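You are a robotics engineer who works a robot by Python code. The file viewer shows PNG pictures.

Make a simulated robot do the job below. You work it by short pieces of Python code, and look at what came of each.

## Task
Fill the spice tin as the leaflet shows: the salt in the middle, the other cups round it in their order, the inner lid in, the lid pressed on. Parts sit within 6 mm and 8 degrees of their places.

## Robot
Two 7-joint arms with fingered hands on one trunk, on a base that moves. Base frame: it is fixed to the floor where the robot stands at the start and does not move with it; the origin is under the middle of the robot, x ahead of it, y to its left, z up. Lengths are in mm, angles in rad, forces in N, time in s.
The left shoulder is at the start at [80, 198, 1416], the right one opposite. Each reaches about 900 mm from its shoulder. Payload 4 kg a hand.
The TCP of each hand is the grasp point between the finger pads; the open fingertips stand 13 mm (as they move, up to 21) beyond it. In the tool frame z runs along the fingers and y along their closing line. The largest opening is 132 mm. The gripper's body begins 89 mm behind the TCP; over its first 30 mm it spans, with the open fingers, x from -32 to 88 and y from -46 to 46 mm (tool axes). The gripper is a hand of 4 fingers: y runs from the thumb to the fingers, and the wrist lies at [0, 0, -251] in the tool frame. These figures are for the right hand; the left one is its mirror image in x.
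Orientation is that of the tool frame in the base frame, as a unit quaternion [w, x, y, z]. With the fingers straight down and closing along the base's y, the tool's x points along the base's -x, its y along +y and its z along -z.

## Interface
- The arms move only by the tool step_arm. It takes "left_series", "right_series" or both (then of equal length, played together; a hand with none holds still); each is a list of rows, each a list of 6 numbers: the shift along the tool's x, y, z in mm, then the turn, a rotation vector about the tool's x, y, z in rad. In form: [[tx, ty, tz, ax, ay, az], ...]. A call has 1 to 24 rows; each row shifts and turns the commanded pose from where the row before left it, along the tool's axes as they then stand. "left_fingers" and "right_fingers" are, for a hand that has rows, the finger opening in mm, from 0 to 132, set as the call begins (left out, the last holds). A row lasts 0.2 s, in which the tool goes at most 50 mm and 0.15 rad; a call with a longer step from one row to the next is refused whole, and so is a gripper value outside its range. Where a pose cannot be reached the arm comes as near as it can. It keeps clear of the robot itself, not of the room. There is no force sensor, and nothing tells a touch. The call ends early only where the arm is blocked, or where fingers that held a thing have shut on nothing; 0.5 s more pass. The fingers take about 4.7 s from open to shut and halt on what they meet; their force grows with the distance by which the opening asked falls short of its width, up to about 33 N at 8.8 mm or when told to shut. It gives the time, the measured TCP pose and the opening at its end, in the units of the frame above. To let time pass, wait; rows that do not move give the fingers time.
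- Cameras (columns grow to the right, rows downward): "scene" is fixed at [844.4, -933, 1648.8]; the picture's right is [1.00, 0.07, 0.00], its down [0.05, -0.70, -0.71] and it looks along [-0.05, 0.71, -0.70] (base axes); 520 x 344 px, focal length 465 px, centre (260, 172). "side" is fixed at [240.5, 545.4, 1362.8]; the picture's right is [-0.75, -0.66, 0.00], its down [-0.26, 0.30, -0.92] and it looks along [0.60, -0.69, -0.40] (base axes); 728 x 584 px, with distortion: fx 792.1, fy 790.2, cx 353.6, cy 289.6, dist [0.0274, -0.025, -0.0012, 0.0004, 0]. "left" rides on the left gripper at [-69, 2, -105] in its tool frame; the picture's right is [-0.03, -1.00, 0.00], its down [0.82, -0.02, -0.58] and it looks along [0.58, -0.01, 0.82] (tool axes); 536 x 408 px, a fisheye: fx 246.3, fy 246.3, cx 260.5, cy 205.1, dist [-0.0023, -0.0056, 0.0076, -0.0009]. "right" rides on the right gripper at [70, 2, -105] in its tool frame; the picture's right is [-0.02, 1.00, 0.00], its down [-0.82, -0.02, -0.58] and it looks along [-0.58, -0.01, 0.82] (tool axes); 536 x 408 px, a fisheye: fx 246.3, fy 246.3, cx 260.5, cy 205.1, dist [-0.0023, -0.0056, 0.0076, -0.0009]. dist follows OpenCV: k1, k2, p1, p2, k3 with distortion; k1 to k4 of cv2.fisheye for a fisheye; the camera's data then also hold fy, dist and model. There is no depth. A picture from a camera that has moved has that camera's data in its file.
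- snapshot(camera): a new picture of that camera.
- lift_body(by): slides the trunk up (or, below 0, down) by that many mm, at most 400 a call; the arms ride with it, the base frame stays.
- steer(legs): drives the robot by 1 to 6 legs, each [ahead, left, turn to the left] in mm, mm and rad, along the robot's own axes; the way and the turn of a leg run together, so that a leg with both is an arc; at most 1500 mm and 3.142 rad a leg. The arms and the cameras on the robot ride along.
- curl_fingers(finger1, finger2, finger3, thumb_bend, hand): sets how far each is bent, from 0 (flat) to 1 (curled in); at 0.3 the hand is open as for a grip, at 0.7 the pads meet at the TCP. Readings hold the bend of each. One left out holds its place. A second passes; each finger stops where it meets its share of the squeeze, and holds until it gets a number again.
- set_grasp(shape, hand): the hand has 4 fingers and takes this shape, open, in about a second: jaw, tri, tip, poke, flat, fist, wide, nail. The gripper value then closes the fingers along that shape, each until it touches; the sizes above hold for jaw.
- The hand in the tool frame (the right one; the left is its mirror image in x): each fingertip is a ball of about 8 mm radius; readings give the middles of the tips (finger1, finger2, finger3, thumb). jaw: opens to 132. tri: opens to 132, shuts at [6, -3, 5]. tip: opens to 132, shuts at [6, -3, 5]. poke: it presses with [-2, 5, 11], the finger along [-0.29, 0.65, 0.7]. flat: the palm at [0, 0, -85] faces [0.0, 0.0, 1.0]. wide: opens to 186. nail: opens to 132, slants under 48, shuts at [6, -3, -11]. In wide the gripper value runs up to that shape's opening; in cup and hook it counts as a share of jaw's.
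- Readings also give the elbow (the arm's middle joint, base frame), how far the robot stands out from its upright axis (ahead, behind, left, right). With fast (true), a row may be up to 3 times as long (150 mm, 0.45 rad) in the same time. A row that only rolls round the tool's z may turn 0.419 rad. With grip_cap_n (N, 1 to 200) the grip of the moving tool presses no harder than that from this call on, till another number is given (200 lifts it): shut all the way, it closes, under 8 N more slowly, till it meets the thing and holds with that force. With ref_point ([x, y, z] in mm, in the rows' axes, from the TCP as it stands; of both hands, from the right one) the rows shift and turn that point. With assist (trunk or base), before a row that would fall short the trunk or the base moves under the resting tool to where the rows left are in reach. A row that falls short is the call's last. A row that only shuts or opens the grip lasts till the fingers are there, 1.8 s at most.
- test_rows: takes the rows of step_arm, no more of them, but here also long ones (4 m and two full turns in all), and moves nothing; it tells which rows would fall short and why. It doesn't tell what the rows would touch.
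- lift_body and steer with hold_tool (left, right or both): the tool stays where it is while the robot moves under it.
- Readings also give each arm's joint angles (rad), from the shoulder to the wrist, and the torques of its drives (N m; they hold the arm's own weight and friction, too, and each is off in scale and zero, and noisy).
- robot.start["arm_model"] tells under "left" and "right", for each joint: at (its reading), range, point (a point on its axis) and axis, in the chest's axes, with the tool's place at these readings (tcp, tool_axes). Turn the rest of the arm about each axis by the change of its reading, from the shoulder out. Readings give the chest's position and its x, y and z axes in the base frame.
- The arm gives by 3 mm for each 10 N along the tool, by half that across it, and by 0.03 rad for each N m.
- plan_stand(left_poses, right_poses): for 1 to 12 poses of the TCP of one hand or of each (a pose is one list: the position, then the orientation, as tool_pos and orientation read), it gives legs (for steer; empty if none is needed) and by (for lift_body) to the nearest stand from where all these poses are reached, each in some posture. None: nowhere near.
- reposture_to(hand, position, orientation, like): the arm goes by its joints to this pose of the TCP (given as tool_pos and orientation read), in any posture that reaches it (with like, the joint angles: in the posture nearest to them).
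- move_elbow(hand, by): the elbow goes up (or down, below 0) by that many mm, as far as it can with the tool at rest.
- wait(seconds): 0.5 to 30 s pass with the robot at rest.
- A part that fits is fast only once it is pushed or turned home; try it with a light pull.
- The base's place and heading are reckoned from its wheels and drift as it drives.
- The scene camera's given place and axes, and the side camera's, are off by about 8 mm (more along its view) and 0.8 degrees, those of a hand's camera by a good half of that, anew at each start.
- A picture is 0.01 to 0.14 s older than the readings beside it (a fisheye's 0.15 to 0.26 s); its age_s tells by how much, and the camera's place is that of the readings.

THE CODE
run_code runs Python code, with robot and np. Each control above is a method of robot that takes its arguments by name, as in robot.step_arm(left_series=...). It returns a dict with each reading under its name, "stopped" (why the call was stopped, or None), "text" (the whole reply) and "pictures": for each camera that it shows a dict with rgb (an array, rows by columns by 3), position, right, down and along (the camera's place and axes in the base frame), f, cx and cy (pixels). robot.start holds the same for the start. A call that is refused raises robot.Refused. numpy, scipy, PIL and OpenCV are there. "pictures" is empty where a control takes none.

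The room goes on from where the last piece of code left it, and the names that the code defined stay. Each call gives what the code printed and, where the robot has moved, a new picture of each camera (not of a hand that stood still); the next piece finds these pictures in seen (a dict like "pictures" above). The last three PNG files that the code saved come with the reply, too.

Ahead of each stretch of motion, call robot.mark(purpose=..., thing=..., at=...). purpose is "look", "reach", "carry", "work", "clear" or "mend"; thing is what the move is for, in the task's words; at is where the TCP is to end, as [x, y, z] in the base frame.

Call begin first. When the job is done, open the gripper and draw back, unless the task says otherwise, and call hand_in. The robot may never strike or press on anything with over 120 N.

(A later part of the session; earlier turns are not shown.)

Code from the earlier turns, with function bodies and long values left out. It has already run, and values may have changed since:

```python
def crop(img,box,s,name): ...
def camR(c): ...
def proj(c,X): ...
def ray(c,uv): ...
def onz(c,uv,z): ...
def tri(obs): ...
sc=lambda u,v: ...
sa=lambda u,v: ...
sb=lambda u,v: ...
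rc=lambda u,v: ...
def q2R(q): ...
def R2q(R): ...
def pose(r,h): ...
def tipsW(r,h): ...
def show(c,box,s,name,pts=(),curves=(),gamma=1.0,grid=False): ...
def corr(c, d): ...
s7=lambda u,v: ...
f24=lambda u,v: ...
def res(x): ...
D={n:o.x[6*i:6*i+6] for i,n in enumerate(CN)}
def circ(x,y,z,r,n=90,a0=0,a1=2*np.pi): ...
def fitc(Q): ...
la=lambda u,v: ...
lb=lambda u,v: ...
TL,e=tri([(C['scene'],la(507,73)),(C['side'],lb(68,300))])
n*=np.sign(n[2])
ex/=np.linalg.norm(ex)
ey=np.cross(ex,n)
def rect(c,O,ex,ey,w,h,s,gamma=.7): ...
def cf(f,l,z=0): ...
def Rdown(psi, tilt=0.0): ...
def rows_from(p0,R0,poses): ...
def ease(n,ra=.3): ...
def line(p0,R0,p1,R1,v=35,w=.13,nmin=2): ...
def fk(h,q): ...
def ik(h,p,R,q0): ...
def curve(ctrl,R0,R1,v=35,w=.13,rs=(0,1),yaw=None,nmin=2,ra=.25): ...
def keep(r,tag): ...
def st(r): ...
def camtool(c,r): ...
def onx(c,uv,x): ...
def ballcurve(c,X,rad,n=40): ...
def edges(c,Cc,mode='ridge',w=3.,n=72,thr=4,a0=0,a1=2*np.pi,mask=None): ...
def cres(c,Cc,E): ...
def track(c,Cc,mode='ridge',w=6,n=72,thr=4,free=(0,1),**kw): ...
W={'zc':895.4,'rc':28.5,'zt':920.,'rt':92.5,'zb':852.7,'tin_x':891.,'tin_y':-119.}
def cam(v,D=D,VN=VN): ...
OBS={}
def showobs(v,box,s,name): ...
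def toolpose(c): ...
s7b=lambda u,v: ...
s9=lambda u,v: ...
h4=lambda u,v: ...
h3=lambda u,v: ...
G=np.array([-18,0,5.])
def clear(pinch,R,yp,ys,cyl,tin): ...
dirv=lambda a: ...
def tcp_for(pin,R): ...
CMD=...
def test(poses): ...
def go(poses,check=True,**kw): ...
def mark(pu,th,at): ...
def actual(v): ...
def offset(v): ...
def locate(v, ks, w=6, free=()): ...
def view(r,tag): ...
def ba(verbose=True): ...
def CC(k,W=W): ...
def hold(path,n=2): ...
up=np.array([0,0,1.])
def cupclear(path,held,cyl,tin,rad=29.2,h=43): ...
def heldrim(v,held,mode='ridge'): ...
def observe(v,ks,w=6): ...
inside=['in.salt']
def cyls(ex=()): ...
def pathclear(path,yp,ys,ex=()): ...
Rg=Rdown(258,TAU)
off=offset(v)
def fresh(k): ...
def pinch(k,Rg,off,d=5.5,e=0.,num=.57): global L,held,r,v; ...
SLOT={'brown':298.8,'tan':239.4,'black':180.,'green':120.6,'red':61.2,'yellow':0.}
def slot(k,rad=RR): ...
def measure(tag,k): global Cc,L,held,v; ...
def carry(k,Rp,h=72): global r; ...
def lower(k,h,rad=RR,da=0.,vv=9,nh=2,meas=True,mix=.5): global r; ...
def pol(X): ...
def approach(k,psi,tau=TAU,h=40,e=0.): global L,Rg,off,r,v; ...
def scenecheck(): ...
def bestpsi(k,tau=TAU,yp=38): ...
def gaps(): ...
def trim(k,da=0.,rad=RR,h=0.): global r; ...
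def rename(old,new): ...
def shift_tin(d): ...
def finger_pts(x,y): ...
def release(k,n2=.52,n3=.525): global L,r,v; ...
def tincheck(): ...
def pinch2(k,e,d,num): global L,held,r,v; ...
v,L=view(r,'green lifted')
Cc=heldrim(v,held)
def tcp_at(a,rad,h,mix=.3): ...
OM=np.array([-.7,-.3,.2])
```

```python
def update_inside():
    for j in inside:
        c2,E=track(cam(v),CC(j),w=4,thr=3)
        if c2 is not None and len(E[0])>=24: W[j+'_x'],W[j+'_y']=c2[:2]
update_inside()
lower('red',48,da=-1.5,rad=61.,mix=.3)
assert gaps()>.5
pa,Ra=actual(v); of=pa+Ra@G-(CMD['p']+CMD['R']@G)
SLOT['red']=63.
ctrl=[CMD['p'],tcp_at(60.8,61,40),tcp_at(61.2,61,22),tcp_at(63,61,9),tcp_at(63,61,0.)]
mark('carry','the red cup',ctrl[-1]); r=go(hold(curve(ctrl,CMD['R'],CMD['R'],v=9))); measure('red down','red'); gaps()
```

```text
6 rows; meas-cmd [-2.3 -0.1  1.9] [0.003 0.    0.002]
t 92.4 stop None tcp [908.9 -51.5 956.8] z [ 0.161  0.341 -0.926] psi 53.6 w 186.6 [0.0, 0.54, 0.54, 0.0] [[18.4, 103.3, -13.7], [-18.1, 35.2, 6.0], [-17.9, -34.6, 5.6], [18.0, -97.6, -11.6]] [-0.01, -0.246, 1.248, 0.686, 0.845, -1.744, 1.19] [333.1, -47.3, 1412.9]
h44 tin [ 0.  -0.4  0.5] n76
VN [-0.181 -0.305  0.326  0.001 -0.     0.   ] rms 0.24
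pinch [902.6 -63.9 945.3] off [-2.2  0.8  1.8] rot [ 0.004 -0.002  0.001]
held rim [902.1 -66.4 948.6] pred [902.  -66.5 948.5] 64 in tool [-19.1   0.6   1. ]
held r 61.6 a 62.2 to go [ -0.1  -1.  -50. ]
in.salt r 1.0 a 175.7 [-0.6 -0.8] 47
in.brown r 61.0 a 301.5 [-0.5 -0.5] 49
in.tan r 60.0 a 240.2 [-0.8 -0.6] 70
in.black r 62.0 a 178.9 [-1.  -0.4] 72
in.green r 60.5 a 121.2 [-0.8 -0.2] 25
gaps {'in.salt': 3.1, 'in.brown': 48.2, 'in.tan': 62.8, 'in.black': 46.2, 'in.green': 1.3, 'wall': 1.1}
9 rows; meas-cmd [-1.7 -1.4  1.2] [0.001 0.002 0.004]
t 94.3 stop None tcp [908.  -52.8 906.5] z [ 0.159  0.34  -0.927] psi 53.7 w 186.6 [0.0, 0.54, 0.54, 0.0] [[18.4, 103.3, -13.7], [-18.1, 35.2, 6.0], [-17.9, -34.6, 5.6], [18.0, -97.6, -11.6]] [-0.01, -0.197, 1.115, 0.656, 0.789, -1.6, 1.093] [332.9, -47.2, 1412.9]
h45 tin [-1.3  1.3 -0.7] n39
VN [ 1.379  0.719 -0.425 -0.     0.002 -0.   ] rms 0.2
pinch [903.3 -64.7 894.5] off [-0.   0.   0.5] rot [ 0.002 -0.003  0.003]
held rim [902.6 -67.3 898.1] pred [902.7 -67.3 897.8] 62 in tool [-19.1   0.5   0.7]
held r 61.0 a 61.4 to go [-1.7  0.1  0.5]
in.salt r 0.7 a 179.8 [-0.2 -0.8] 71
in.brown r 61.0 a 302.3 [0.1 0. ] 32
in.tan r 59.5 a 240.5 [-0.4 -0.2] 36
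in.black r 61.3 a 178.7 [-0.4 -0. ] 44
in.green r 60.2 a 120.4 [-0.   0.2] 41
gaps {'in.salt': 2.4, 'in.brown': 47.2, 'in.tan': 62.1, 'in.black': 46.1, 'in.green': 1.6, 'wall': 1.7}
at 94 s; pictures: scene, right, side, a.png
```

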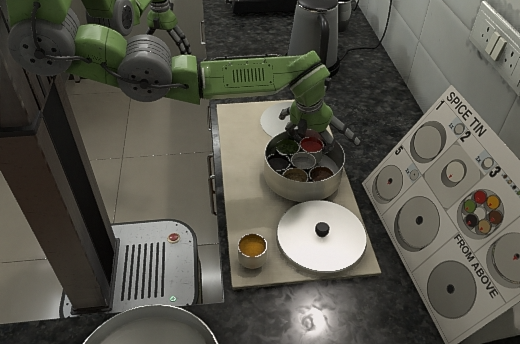

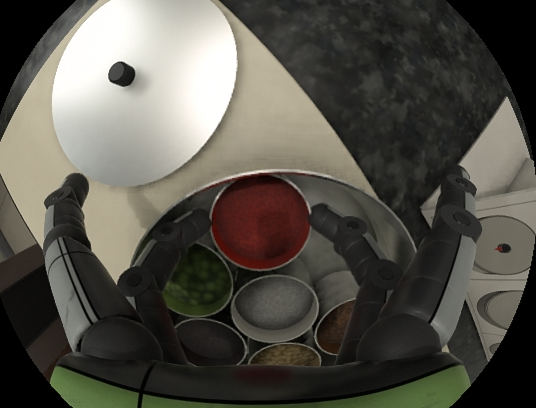

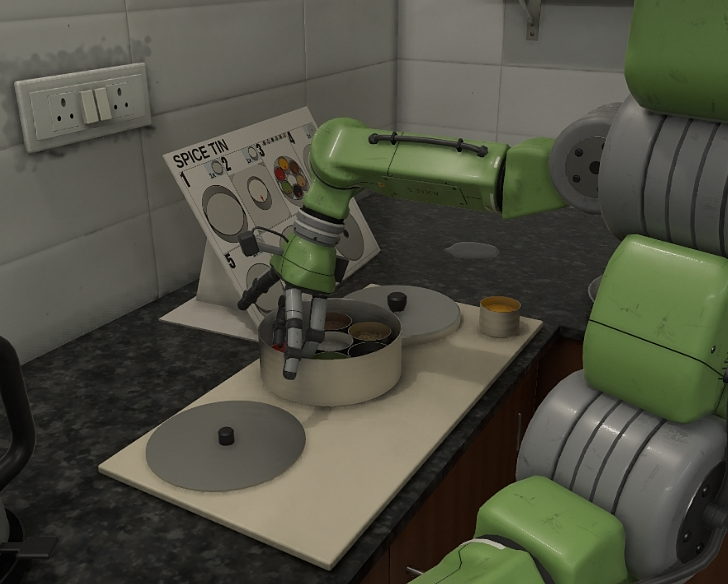

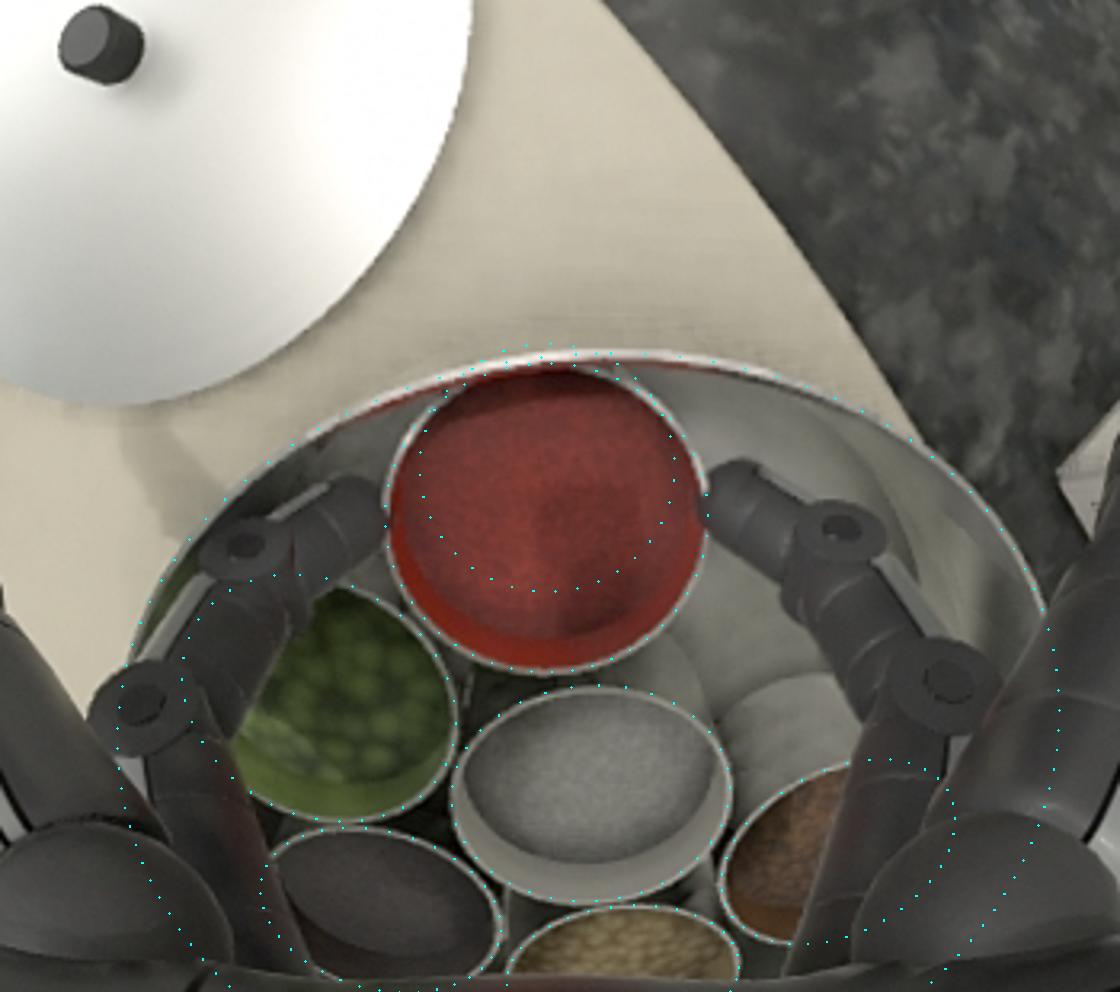

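```python
pp=CMD['p']+[-1.4,.2,.3]; mark('carry','the red cup',pp); r=go([(pp,CMD['R'])]); Cc[:2]+=[-1.4,.2]
release('red',.518,.523)
```

```text
1 rows; meas-cmd [ 0.3 -1.2  1.8] [0.002 0.002 0.002]
t 94.8 stop None tcp [908.6 -52.4 907.4] z [ 0.159  0.34  -0.927] psi 53.6 w 186.6 [0.0, 0.54, 0.54, 0.0] [[18.4, 103.3, -13.7], [-18.1, 35.2, 6.0], [-17.9, -34.6, 5.6], [18.0, -97.6, -11.6]] [-0.01, -0.204, 1.121, 0.66, 0.789, -1.604, 1.094] [333.2, -47.2, 1412.8]
t 96.1 stop None tcp [908.6 -51.1 905.9] z [ 0.159  0.34  -0.927] psi 53.6 w 186.6 [0.0, 0.51, 0.54, 0.0] [[18.4, 103.3, -13.7], [-19.2, 38.7, 6.8], [-17.9, -34.6, 5.6], [18.0, -97.6, -11.6]] [-0.01, -0.204, 1.119, 0.658, 0.789, -1.6, 1.094] [333.1, -47.2, 1412.8]
h46 tin [-0.6  0.1 -0.6] n44; in.salt [-1.6 -1.3 -0.1] n72; in.brown [-1.   0.5  1.3] n32; in.tan [-1.7 -0.7  0.4] n36; in.black [-1.9 -0.4  0.3] n48; in.green [-1.5 -0.1  0.2] n43; in.red [-0.2 -0.6  0.7] n69
in.salt [ 882.9 -126. ]
in.brown [ 925.4 -170.7]
in.tan [ 864.7 -182.8]
in.black [ 822.8 -136.4]
in.green [843.6 -80.7]
in.red [901.8 -68. ]
VN [ 0.684 -0.417  0.244 -0.001  0.    -0.   ] rms 0.2
pinch [901.1 -64.2 894.8] off [-0.8  0.3  0.6] rot [ 0.    -0.     0.003]
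in.salt r 1.4 a 194.2
in.brown r 61.2 a 301.4
in.tan r 60.6 a 240.3
in.black r 62.3 a 179.2
in.green r 60.4 a 121.3
in.red r 60.0 a 62.0
scene tin [ 0.  -0.7] 150
side tin [-0.5  1.2] 69
at 96 s; pictures: scene, side, a.png
```

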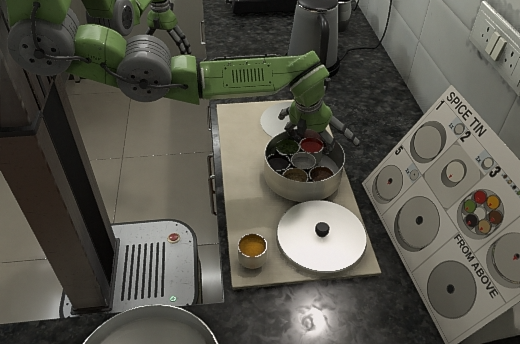

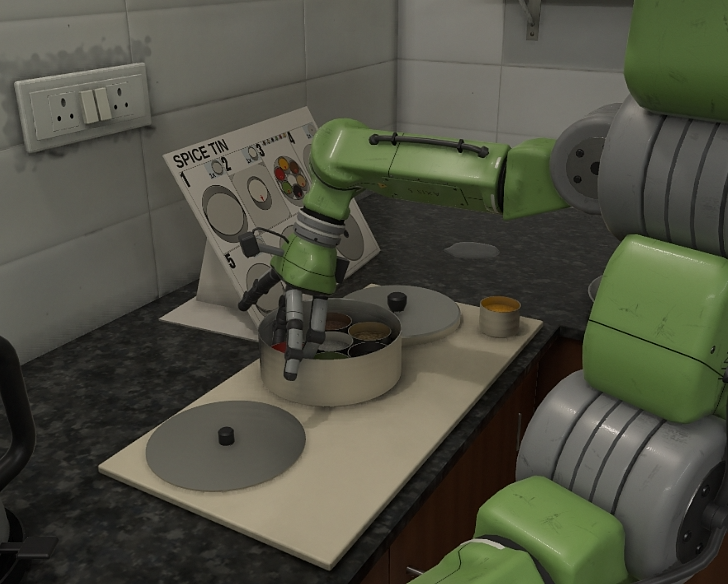

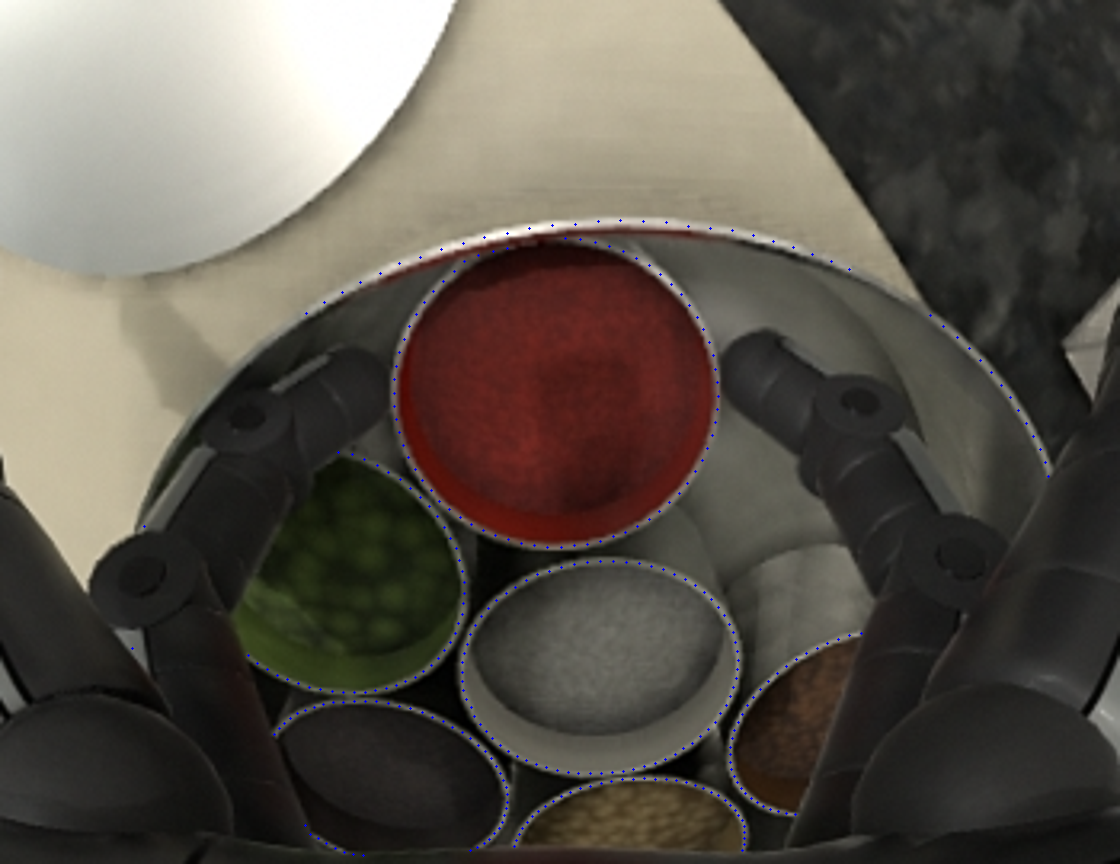

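```python
r=robot.curl_fingers(finger2=.49,hand='right'); st(r)
SLOT['yellow']=1.8
for tau in (5,10,15,22):
  for e in (3,4,5,6,7):
    R=Rdown(SLOT['yellow'],tau)
    print(tau,e,[{k:round(float(x),1) for k,x in clear(slot('yellow',61)+e*dirv(SLOT['yellow'])-4*up,R,yp,102,cyls(['yellow']),CC('tin')).items() if k[0]=='p'} for yp in (34.3,37.3)])
for tau in (12,18):
  for a in (30,45,60):
    R=Rdown(2,tau); p=tcp_for(slot('yellow'),R); R1=Rdown(a,tau); p1=tcp_for(CC('yellow')[:3]-5*up,R1)
    print(tau,a,test([(CMD['p']+70*up,CMD['R']),(p1+70*up,R1),(p1,R1),(p1+100*up,R1),(p+100*up,R),(p,R)]))
  X=p+100*up+np.array([[88,0,-105],[18,102,-13],[18,-102,-13]])@R.T; print('leaflet dist',(X-TL)@n if False else (X-TL)@np.cross(ey,ex), (X-100*up-TL)@np.cross(ey,ex))
```

```text
t 97.0 stop None tcp [908.7 -51.2 906. ] z [ 0.159  0.34  -0.927] psi 53.6 w 186.6 [0.0, 0.49, 0.52, 0.0] [[18.4, 103.3, -13.7], [-17.8, 43.5, 5.6], [-17.0, -37.3, 5.1], [18.0, -97.6, -11.6]] [-0.01, -0.204, 1.119, 0.658, 0.789, -1.6, 1.094] [333.2, -47.3, 1412.9]
5 3 [{'pinch-cup': 0.1, 'pinch-tin': 4.9}, {'pinch-cup': -1.0, 'pinch-tin': 3.9}]
5 4 [{'pinch-cup': 1.0, 'pinch-tin': 4.1}, {'pinch-cup': -0.1, 'pinch-tin': 3.1}]
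5 5 [{'pinch-cup': 1.8, 'pinch-tin': 3.3}, {'pinch-cup': 0.9, 'pinch-tin': 2.3}]
5 6 [{'pinch-cup': 2.7, 'pinch-tin': 2.5}, {'pinch-cup': 1.8, 'pinch-tin': 1.5}]
5 7 [{'pinch-cup': 3.6, 'pinch-tin': 1.7}, {'pinch-cup': 2.7, 'pinch-tin': 0.7}]
10 3 [{'pinch-cup': -0.5, 'pinch-tin': 6.7}, {'pinch-cup': -1.4, 'pinch-tin': 5.6}]
10 4 [{'pinch-cup': 0.4, 'pinch-tin': 5.9}, {'pinch-cup': -0.5, 'pinch-tin': 4.8}]
10 5 [{'pinch-cup': 1.2, 'pinch-tin': 5.1}, {'pinch-cup': 0.3, 'pinch-tin': 4.0}]
10 6 [{'pinch-cup': 2.1, 'pinch-tin': 4.3}, {'pinch-cup': 1.2, 'pinch-tin': 3.2}]
10 7 [{'pinch-cup': 3.0, 'pinch-tin': 3.5}, {'pinch-cup': 2.1, 'pinch-tin': 2.4}]
15 3 [{'pinch-cup': -1.0, 'pinch-tin': 8.4}, {'pinch-cup': -1.9, 'pinch-tin': 7.2}]
15 4 [{'pinch-cup': -0.2, 'pinch-tin': 7.6}, {'pinch-cup': -1.1, 'pinch-tin': 6.4}]
15 5 [{'pinch-cup': 0.7, 'pinch-tin': 6.8}, {'pinch-cup': -0.3, 'pinch-tin': 5.7}]
15 6 [{'pinch-cup': 1.5, 'pinch-tin': 5.9}, {'pinch-cup': 0.6, 'pinch-tin': 4.9}]
15 7 [{'pinch-cup': 2.3, 'pinch-tin': 5.1}, {'pinch-cup': 1.5, 'pinch-tin': 4.1}]
22 3 [{'pinch-cup': -1.9, 'pinch-tin': 10.5}, {'pinch-cup': -2.8, 'pinch-tin': 9.4}]
22 4 [{'pinch-cup': -1.0, 'pinch-tin': 9.7}, {'pinch-cup': -1.9, 'pinch-tin': 8.6}]
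22 5 [{'pinch-cup': -0.3, 'pinch-tin': 9.0}, {'pinch-cup': -1.1, 'pinch-tin': 7.7}]
22 6 [{'pinch-cup': 0.5, 'pinch-tin': 8.2}, {'pinch-cup': -0.3, 'pinch-tin': 6.9}]
22 7 [{'pinch-cup': 1.3, 'pinch-tin': 7.4}, {'pinch-cup': 0.5, 'pinch-tin': 6.0}]
12 30 every row is in reach
12 45 every row is in reach
12 60 every row is in reach
leaflet dist [137.811 133.1   122.098] [87.369 82.659 71.657]
18 30 every row is in reach
18 45 every row is in reach
18 60 every row is in reach
leaflet dist [153.772 137.099 126.097] [103.331  86.658  75.655]
at 97 s; pictures: scene, side
```

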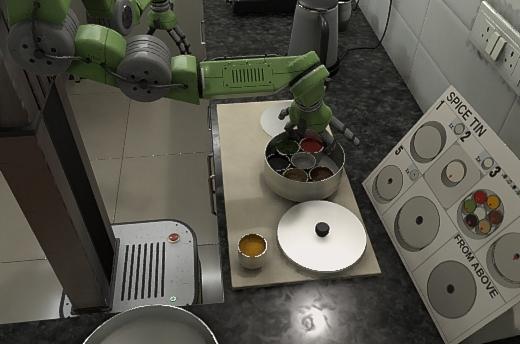

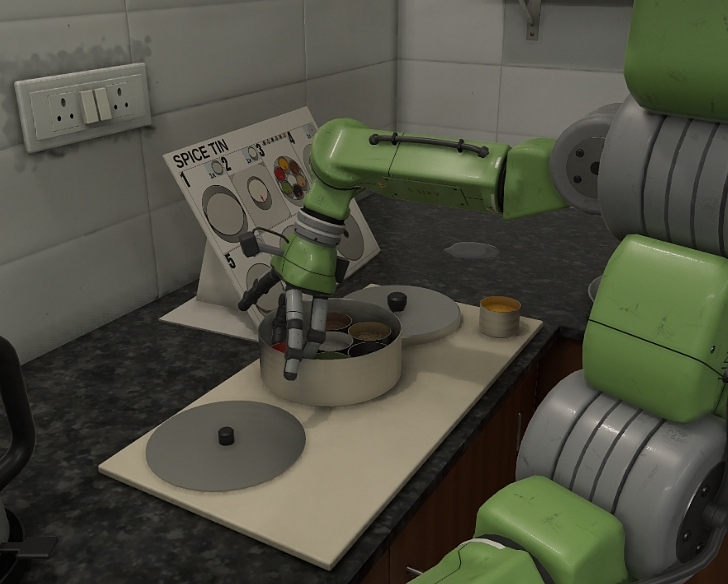

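```python
approach('yellow',40,tau=11,e=6.5); scenecheck(); tincheck()
```

```text
[-0.0, 5.0, 23.4, 50.6, 58.4, 45.7, 39.5, 46.6, 67.7, 71.5, 50.7, 35.0, 27.5]
13 rows; meas-cmd [-0.3 -3.2  1.2] [-0.    -0.001  0.004]
t 100.2 stop None tcp [ 800.3 -361.9  939.4] z [ 0.121  0.148 -0.982] psi 40.2 w 186.6 [0.0, 0.49, 0.52, 0.0] [[18.4, 103.3, -13.7], [-17.8, 43.5, 5.6], [-17.0, -37.3, 5.1], [18.0, -97.6, -11.6]] [0.693, -0.555, 1.361, 0.904, 0.883, -2.058, 0.899] [332.5, -47.7, 1412.8]
t 101.0 stop None tcp [ 800.5 -361.7  939.5] z [ 0.122  0.147 -0.982] psi 40.2 w 186.6 [0.0, 0.48, 0.48, 0.0] [[18.4, 103.3, -13.7], [-18.0, 44.0, 5.2], [-17.9, -44.4, 5.0], [18.0, -97.6, -11.6]] [0.691, -0.555, 1.361, 0.906, 0.883, -2.056, 0.899] [332.5, -47.8, 1412.8]
h47 tin none; yellow [ 0.1 -0.4  1.4] n30
VN [-0.334 -0.738  0.438  0.001 -0.     0.   ] rms 0.29
pinch [ 791.6 -373.8  931.3] off [ 1.5 -2.1  1.4] rot [-0.001 -0.003  0.002]
scene tin [0.3 0. ] n107; in.salt [0.5 1. ] n72; in.brown [1.  0.8] n47; in.tan [0.5 0.6] n40; in.black [3.4 2.5] n40; in.green [ 1.4 -0.3] n66; in.red [ 0.6 -0.9] n61; yellow [-0.3  0.3] n60
scene tin [0.3 0.1] 161
side tin [-0.6  1.4] 100
at 101 s; pictures: scene, right, side, a.png
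```

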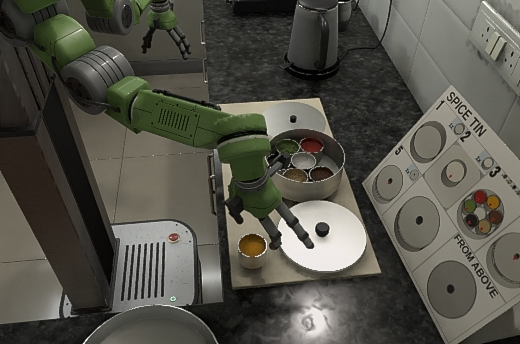

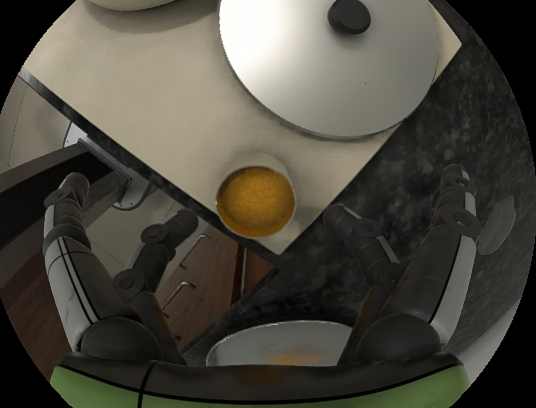

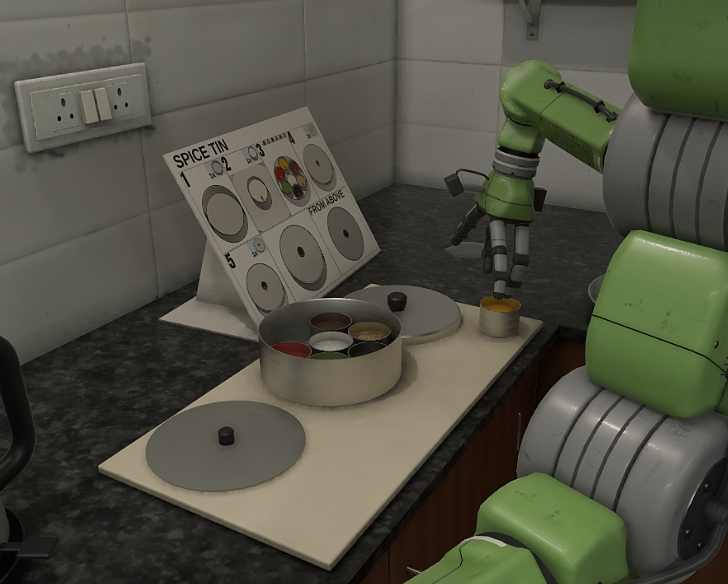

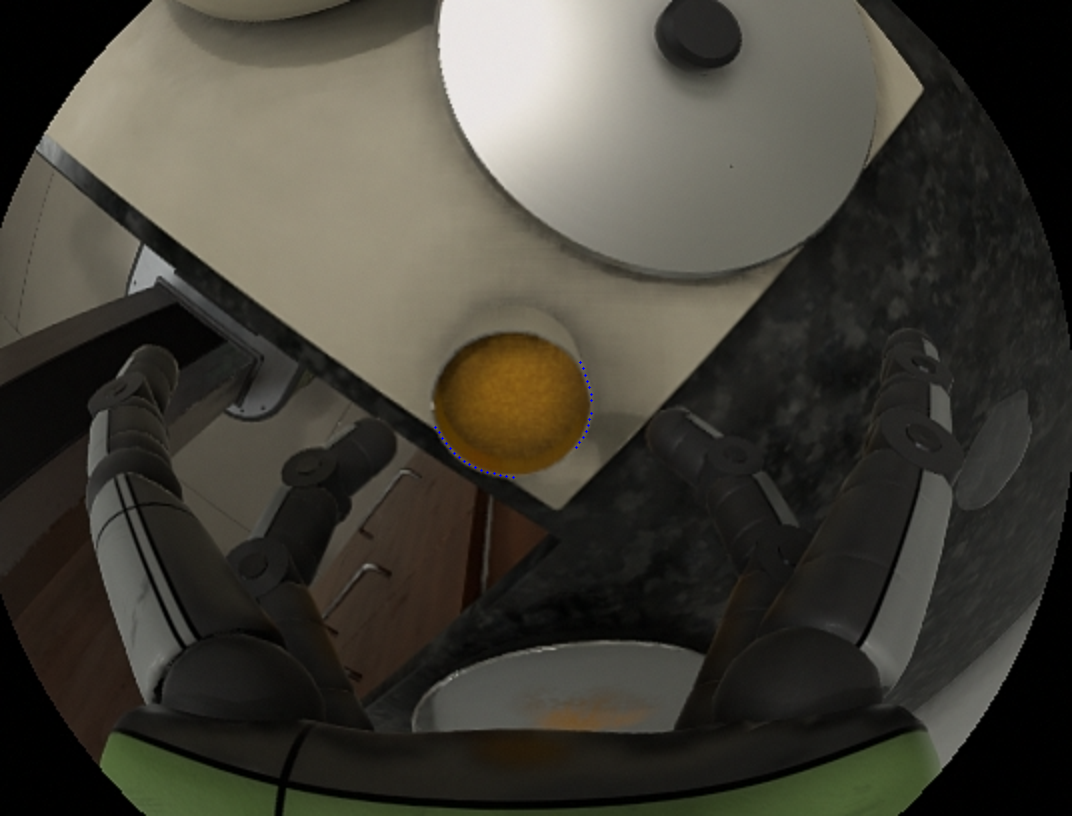

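```python
def yrim(v,X):
    c=dict(cam(v)); a=c['rgb'].astype(float); g=255-np.clip((a[...,0]-a[...,2])/(a[...,0]+8)*255,0,255); c['rgb']=np.dstack([g]*3)
    c2,E=track(c,np.r_[X,W['rc']-.5],mode='up',w=6,free=(0,1,2),thr=15); return c2,len(E[0])
xh=dirv(40); pg=tcp_for(CC('yellow')[:3]-4.8*up+6.5*xh,Rg)-(.6*off+.4*OM)
mark('reach','the yellow cup',pg); r=go(hold(curve([CMD['p'],pg+15*up,pg],CMD['R'],Rg,v=14)))
v,L=view(r,'at yellow'); c2,nn=yrim(v,CC('yellow')[:3]); pa,Ra=actual(v); g=pa+Ra@G-c2[:3]; print(c2,nn,'e',g@xh,'lat',g@dirv(130),'d',-g[2],'d by reading',W['zc']-(pa+Ra@G)[2])
show(cam(v),(110,140,430,320),4,'a.png',curves=[circ(*c2,40)],gamma=.6)
```

```text
6 rows; meas-cmd [ 1.6 -0.   0.3] [-0.002 -0.002  0.004]
t 102.4 stop None tcp [ 800.8 -357.7  898.5] z [ 0.122  0.147 -0.982] psi 40.2 w 186.6 [0.0, 0.48, 0.48, 0.0] [[18.4, 103.3, -13.7], [-18.0, 44.0, 5.2], [-17.9, -44.4, 5.0], [18.0, -97.6, -11.6]] [0.686, -0.52, 1.25, 0.892, 0.813, -1.927, 0.819] [332.5, -47.8, 1412.8]
[ 783.525 -378.398  892.08    28.049] 71 e 8.841355929596354 lat -0.3056900473051748 d 3.6539340761401036 d by reading 7.154927385737892
at 102 s; pictures: scene, right, side, a.png
```

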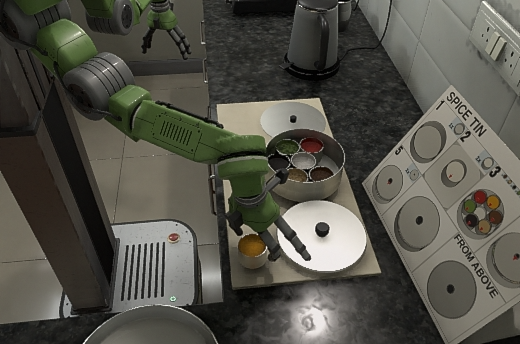

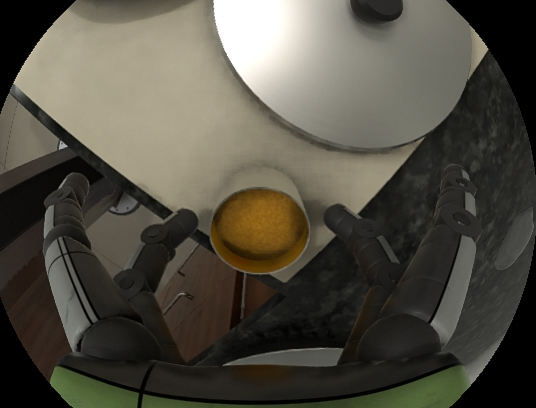

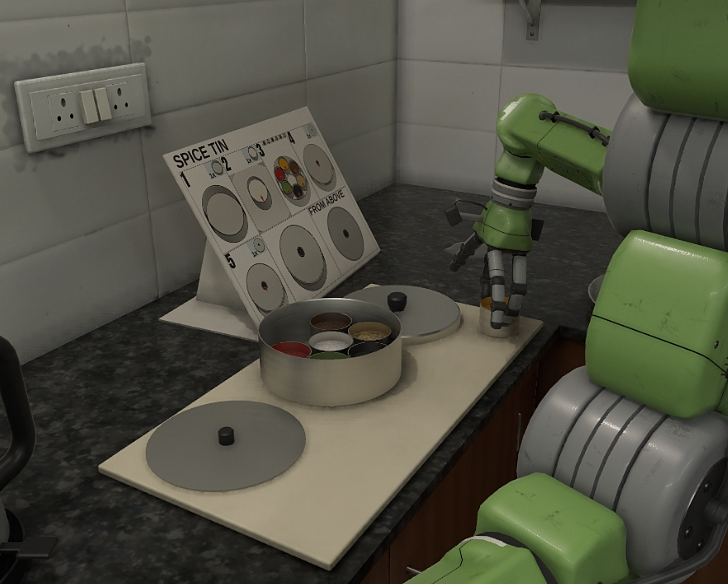

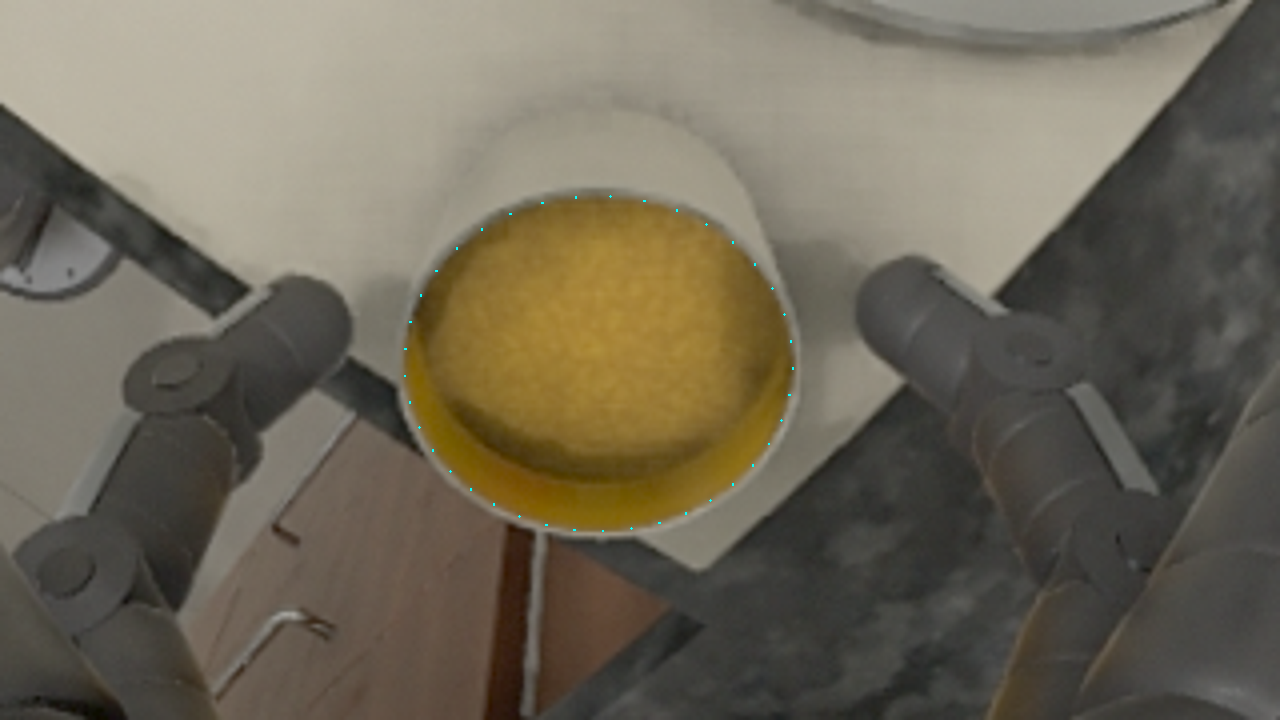

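```python
c2,E=track(cam(v),CC('yellow'),w=5,free=(0,1,2),thr=2); g=pa+Ra@G-c2[:3]; print(c2,len(E[0]),'e',g@xh,'lat',g@dirv(130),'d',-g[2])
pm,Rm=pose(r,'right'); print(pm+Rm@G,pa+Ra@G,CC('yellow'))
for vv_ in ('h25','h27','h2'):
    c=dict(cam(vv_)); a=c['rgb'].astype(float); g_=255-np.clip((a[...,0]-a[...,2])/(a[...,0]+8)*255,0,255); c['rgb']=np.dstack([g_]*3)
    print(track(c,CC('yellow'),mode='up',w=5,free=(0,1,3),thr=15)[0])
show(cam(v),(110,140,430,320),4,'a.png',curves=[circ(*c2,40)],gamma=.6)
```

```text
[ 784.289 -377.55   893.84    28.549] 48 e 7.701314205463103 lat -0.24649001493849934 d 5.413291286188951
[ 790.335 -370.736  890.162] [ 789.333 -371.725  888.426] [ 785.232 -377.06   895.581   28.549]
[ 785.202 -377.12   895.581   27.494]
[ 785.319 -377.117  895.581   27.63 ]
[ 785.152 -377.117  895.581   27.67 ]
at 102 s; pictures: a.png
```

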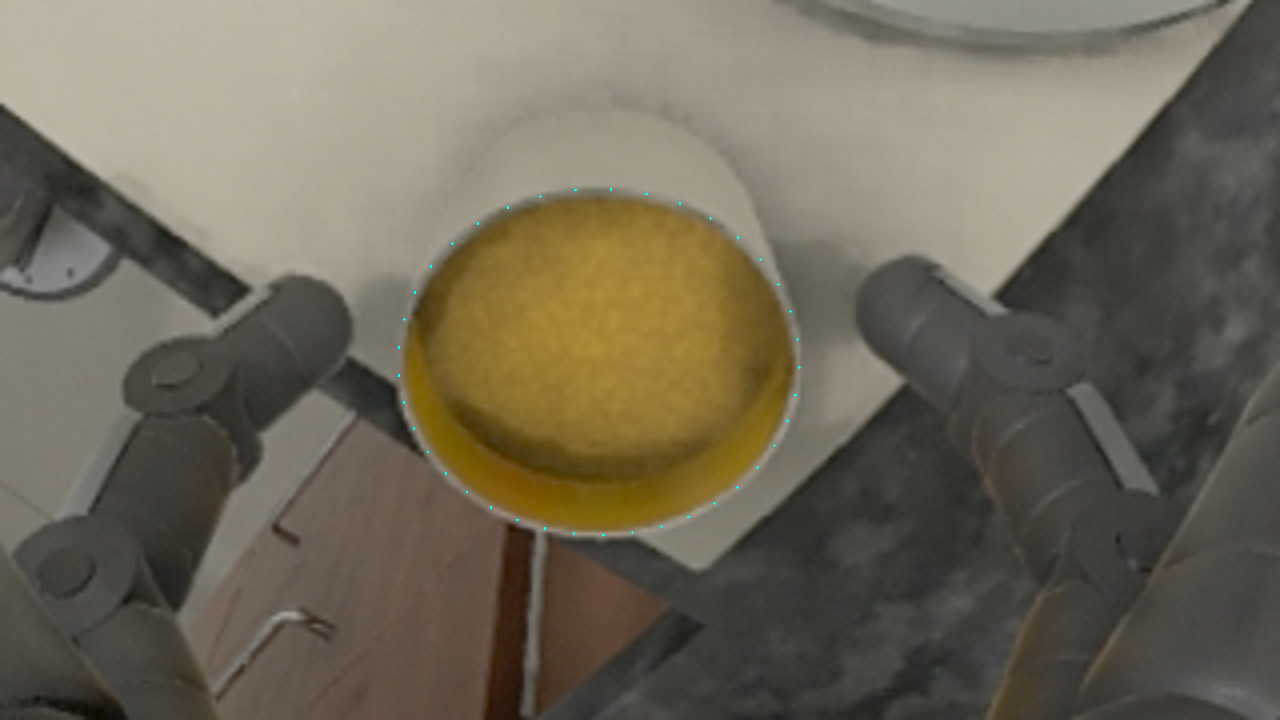

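```python
r=robot.curl_fingers(finger2=.547,finger3=.547,hand='right'); st(r)
held=Ra.T@(c2[:3]-pa); print(held)
mark('carry','the yellow cup',slot('yellow')); r=go(hold([(CMD['p']+3*up,CMD['R']),(CMD['p']+8*up,CMD['R'])],2))
v,L=view(r,'yellow lifted'); pa,Ra=actual(v); Cc,E=track(cam(v),np.r_[pa+Ra@held,W['rc']],w=6,free=(0,1,2),thr=2); h2=Ra.T@(Cc[:3]-pa); print(h2,len(E[0]))
show(cam(v),(110,140,430,320),4,'a.png',curves=[circ(*Cc,40),circ(Cc[0],Cc[1],Cc[2]-41,28.9,40)],gamma=.6)
show(corr(L['pics']['side'],D['side']),(450,260,550,350),8,'b.png',gamma=.6)
```

```text
t 103.3 stop None tcp [ 801.  -357.8  898.9] z [ 0.122  0.147 -0.982] psi 40.2 w 186.6 [0.0, 0.54, 0.54, 0.0] [[18.4, 103.3, -13.7], [-18.3, 35.5, 5.4], [-18.0, -35.1, 5.2], [18.0, -97.6, -11.6]] [0.686, -0.52, 1.25, 0.892, 0.813, -1.929, 0.819] [332.5, -47.7, 1412.8]
[-24.519  -0.26   -1.79 ]
4 rows; meas-cmd [ 1.3 -0.8  0.5] [-0.002 -0.002  0.004]
t 104.2 stop None tcp [ 800.5 -358.5  906.7] z [ 0.122  0.147 -0.982] psi 40.2 w 186.6 [0.0, 0.54, 0.54, 0.0] [[18.4, 103.3, -13.7], [-18.3, 35.5, 5.4], [-18.0, -35.1, 5.2], [18.0, -97.6, -11.6]] [0.684, -0.529, 1.272, 0.895, 0.826, -1.951, 0.834] [332.5, -47.8, 1412.8]
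[-25.047  -0.34    4.208] 42
at 104 s; pictures: scene, right, side, a.png, b.png
```

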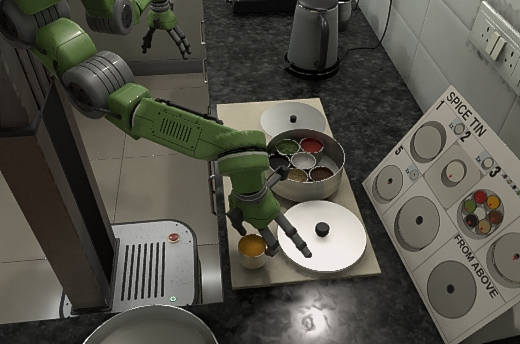

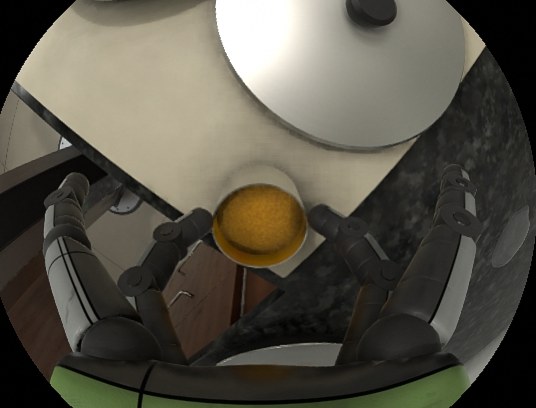

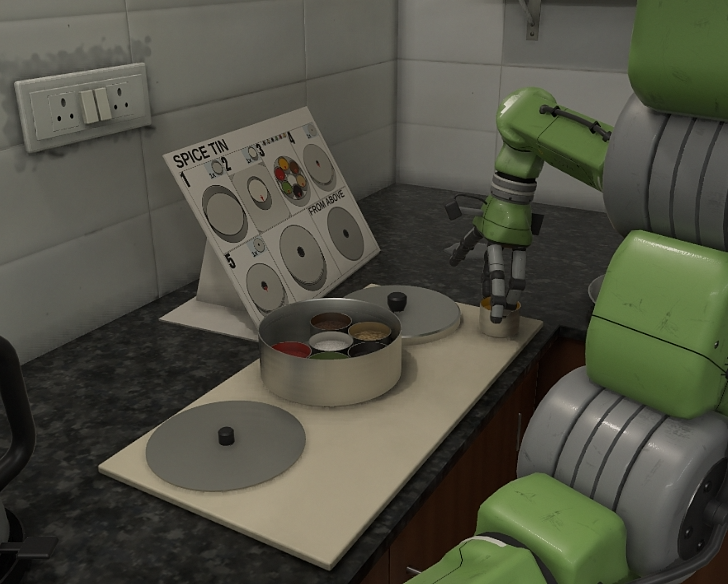

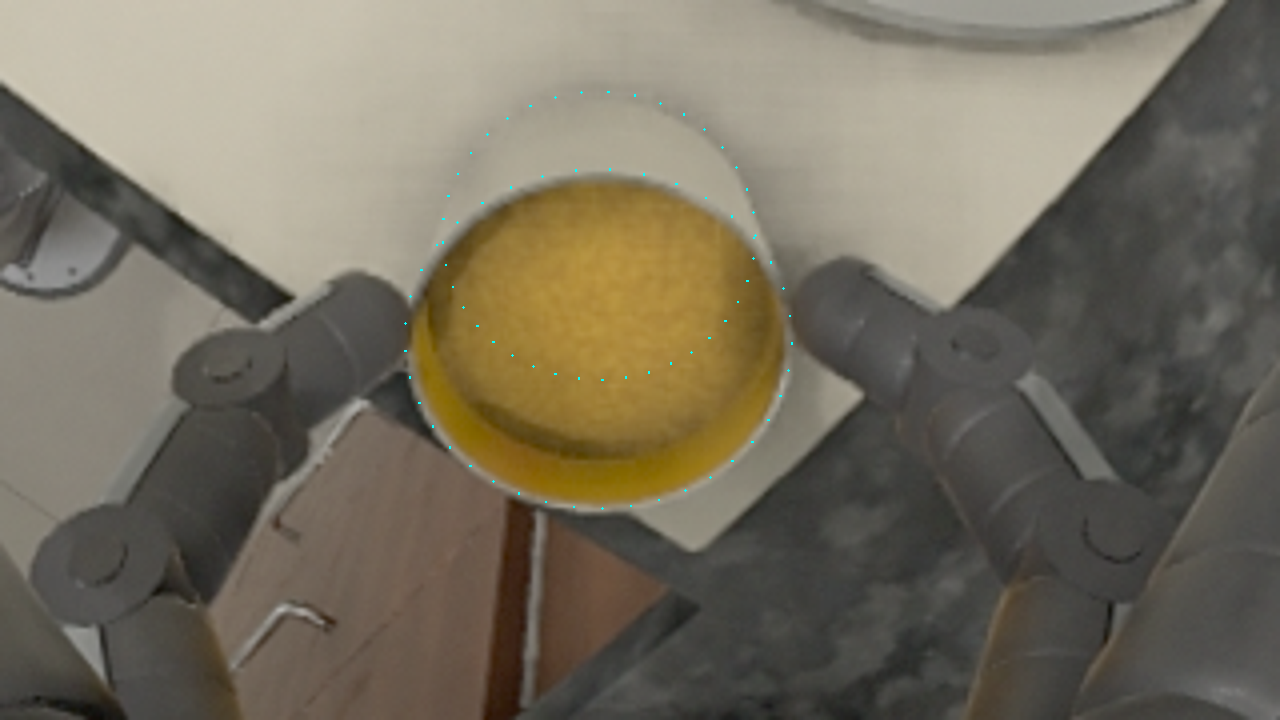

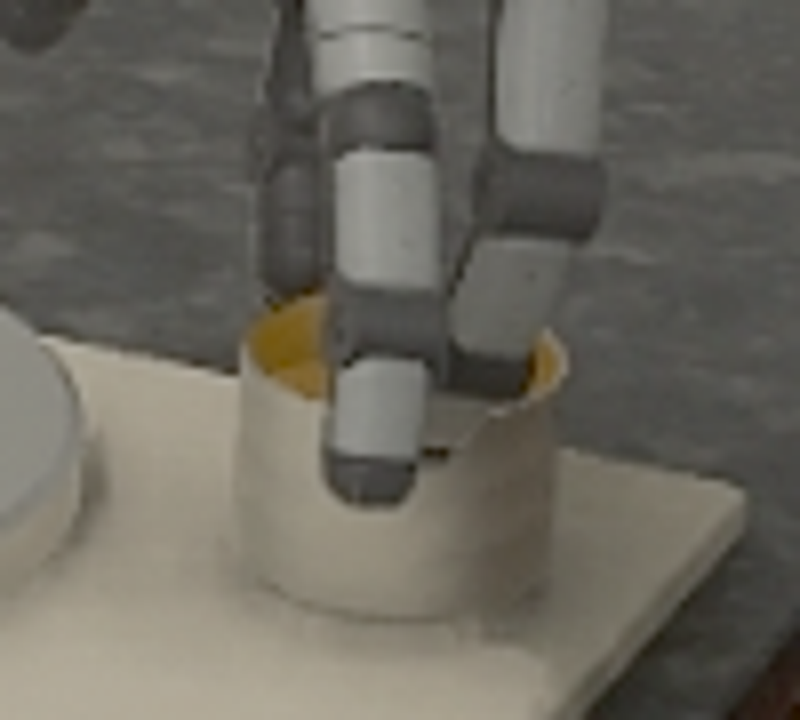

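```python
g=pa+Ra@G-Cc[:3]; print('e',g@xh,'lat',g@dirv(130),'d',-g[2])
pg=CMD['p']-7.6*up-1.2*xh; mark('mend','the yellow cup',pg)
r=robot.curl_fingers(finger2=.495,finger3=.495,hand='right'); st(r)
tp=np.array(r['right_fingertips']); assert tp[1,1]>38.5 and tp[2,1]<-38.5
r=go(hold([(CMD['p']+.6*(pg-CMD['p']),CMD['R']),(pg,CMD['R'])],2))
v,L=view(r,'at yellow 2'); pa,Ra=actual(v); c2,E=track(cam(v),CC('yellow'),w=5,free=(0,1,2),thr=2); g=pa+Ra@G-c2[:3]; print(c2,len(E[0]),'e',g@xh,'lat',g@dirv(130),'d',-g[2])
assert 4.5<g@xh<7.8 and 3.3<-g[2]<6.8 and abs(g@dirv(130))<2.5
r=robot.curl_fingers(finger2=.55,finger3=.55,hand='right'); st(r)
v,L=view(r,'yellow pinched'); show(cam(v),(110,140,430,320),4,'a.png',gamma=.6)
```

```text
e 7.070330243835026 lat -0.31660378668976924 d -0.5662852248108265
t 105.1 stop None tcp [ 800.5 -358.6  906.6] z [ 0.122  0.147 -0.982] psi 40.2 w 186.6 [0.0, 0.49, 0.49, 0.0] [[18.4, 103.3, -13.7], [-17.8, 42.0, 5.2], [-18.3, -42.0, 4.7], [18.0, -97.6, -11.6]] [0.684, -0.529, 1.272, 0.894, 0.826, -1.951, 0.836] [332.5, -47.8, 1412.8]
4 rows; meas-cmd [ 1.1 -1.7 -1.8] [-0.002 -0.002  0.004]
t 106.1 stop None tcp [ 799.6 -360.3  896.8] z [ 0.122  0.147 -0.982] psi 40.2 w 186.6 [0.0, 0.49, 0.49, 0.0] [[18.4, 103.3, -13.7], [-17.8, 42.0, 5.2], [-18.3, -42.0, 4.7], [18.0, -97.6, -11.6]] [0.688, -0.52, 1.251, 0.89, 0.813, -1.927, 0.817] [332.5, -47.7, 1412.8]
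[ 784.057 -377.006  894.921   28.549] 48 e 7.638991364319188 lat -0.04382465313674512 d 5.367554461485611
t 107.2 stop None tcp [ 799.5 -360.3  896.8] z [ 0.121  0.148 -0.982] psi 40.2 w 186.6 [0.0, 0.55, 0.55, 0.0] [[18.4, 103.3, -13.7], [-17.3, 33.6, 5.4], [-18.0, -32.4, 6.1], [18.0, -97.6, -11.6]] [0.688, -0.52, 1.251, 0.89, 0.813, -1.927, 0.817] [332.5, -47.8, 1412.8]
at 107 s; pictures: scene, right, side, a.png
```

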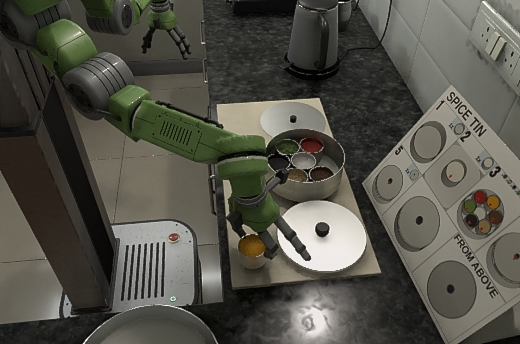

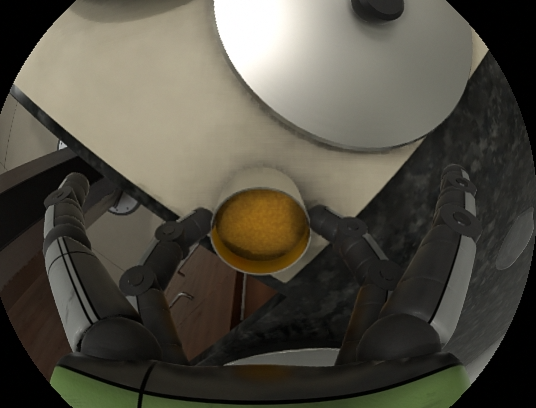

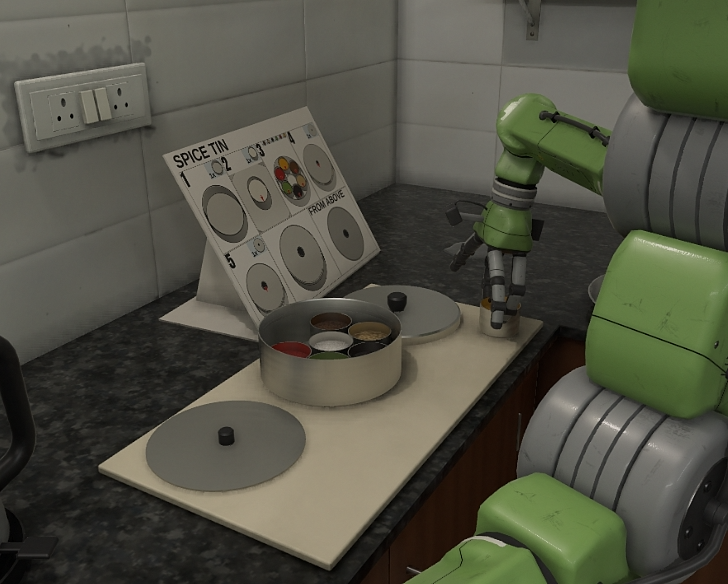

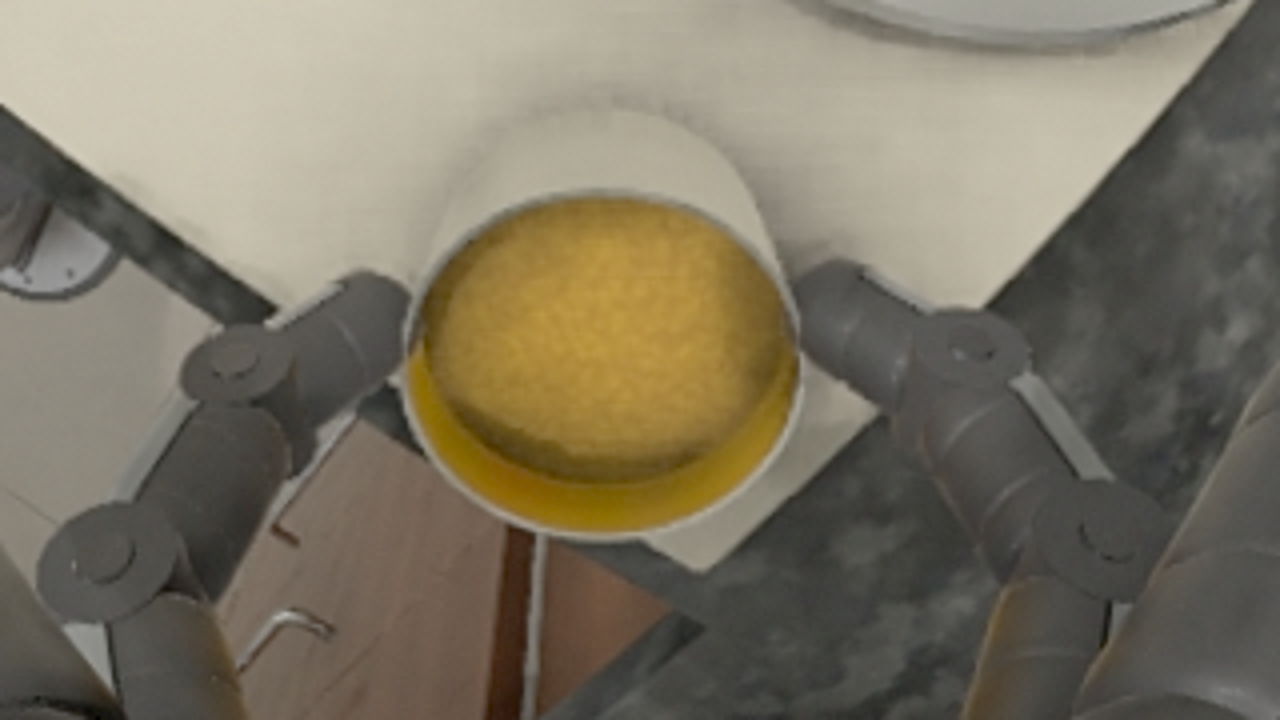

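```python
held=Ra.T@(c2[:3]-pa); print(held)
mark('carry','the yellow cup',slot('yellow')); r=go(hold([(CMD['p']+4*up,CMD['R']),(CMD['p']+10*up,CMD['R'])],2))
v,L=view(r,'yellow lifted'); pa,Ra=actual(v); Cc,E=track(cam(v),np.r_[pa+Ra@held,W['rc']],w=6,free=(0,1,2),thr=2); h2=Ra.T@(Cc[:3]-pa); print(h2,len(E[0]))
show(cam(v),(110,140,430,320),4,'a.png',curves=[circ(*Cc,40),circ(Cc[0],Cc[1],Cc[2]-41,28.9,40)],gamma=.6)
show(corr(L['pics']['side'],D['side']),(450,260,550,350),8,'b.png',gamma=.6)
```

```text
[-24.46   -0.056  -1.74 ]
4 rows; meas-cmd [ 2.1  0.3 -0.6] [ 0.001 -0.003  0.004]
t 108.1 stop None tcp [ 800.6 -358.3  908. ] z [ 0.123  0.149 -0.981] psi 40.2 w 186.6 [0.0, 0.55, 0.55, 0.0] [[18.4, 103.3, -13.7], [-17.3, 33.6, 5.4], [-17.8, -32.9, 4.9], [18.0, -97.6, -11.6]] [0.688, -0.536, 1.283, 0.897, 0.829, -1.958, 0.838] [332.7, -47.8, 1412.8]
[-24.712   0.818  -1.302] 52
at 108 s; pictures: scene, right, side, a.png, b.png
```

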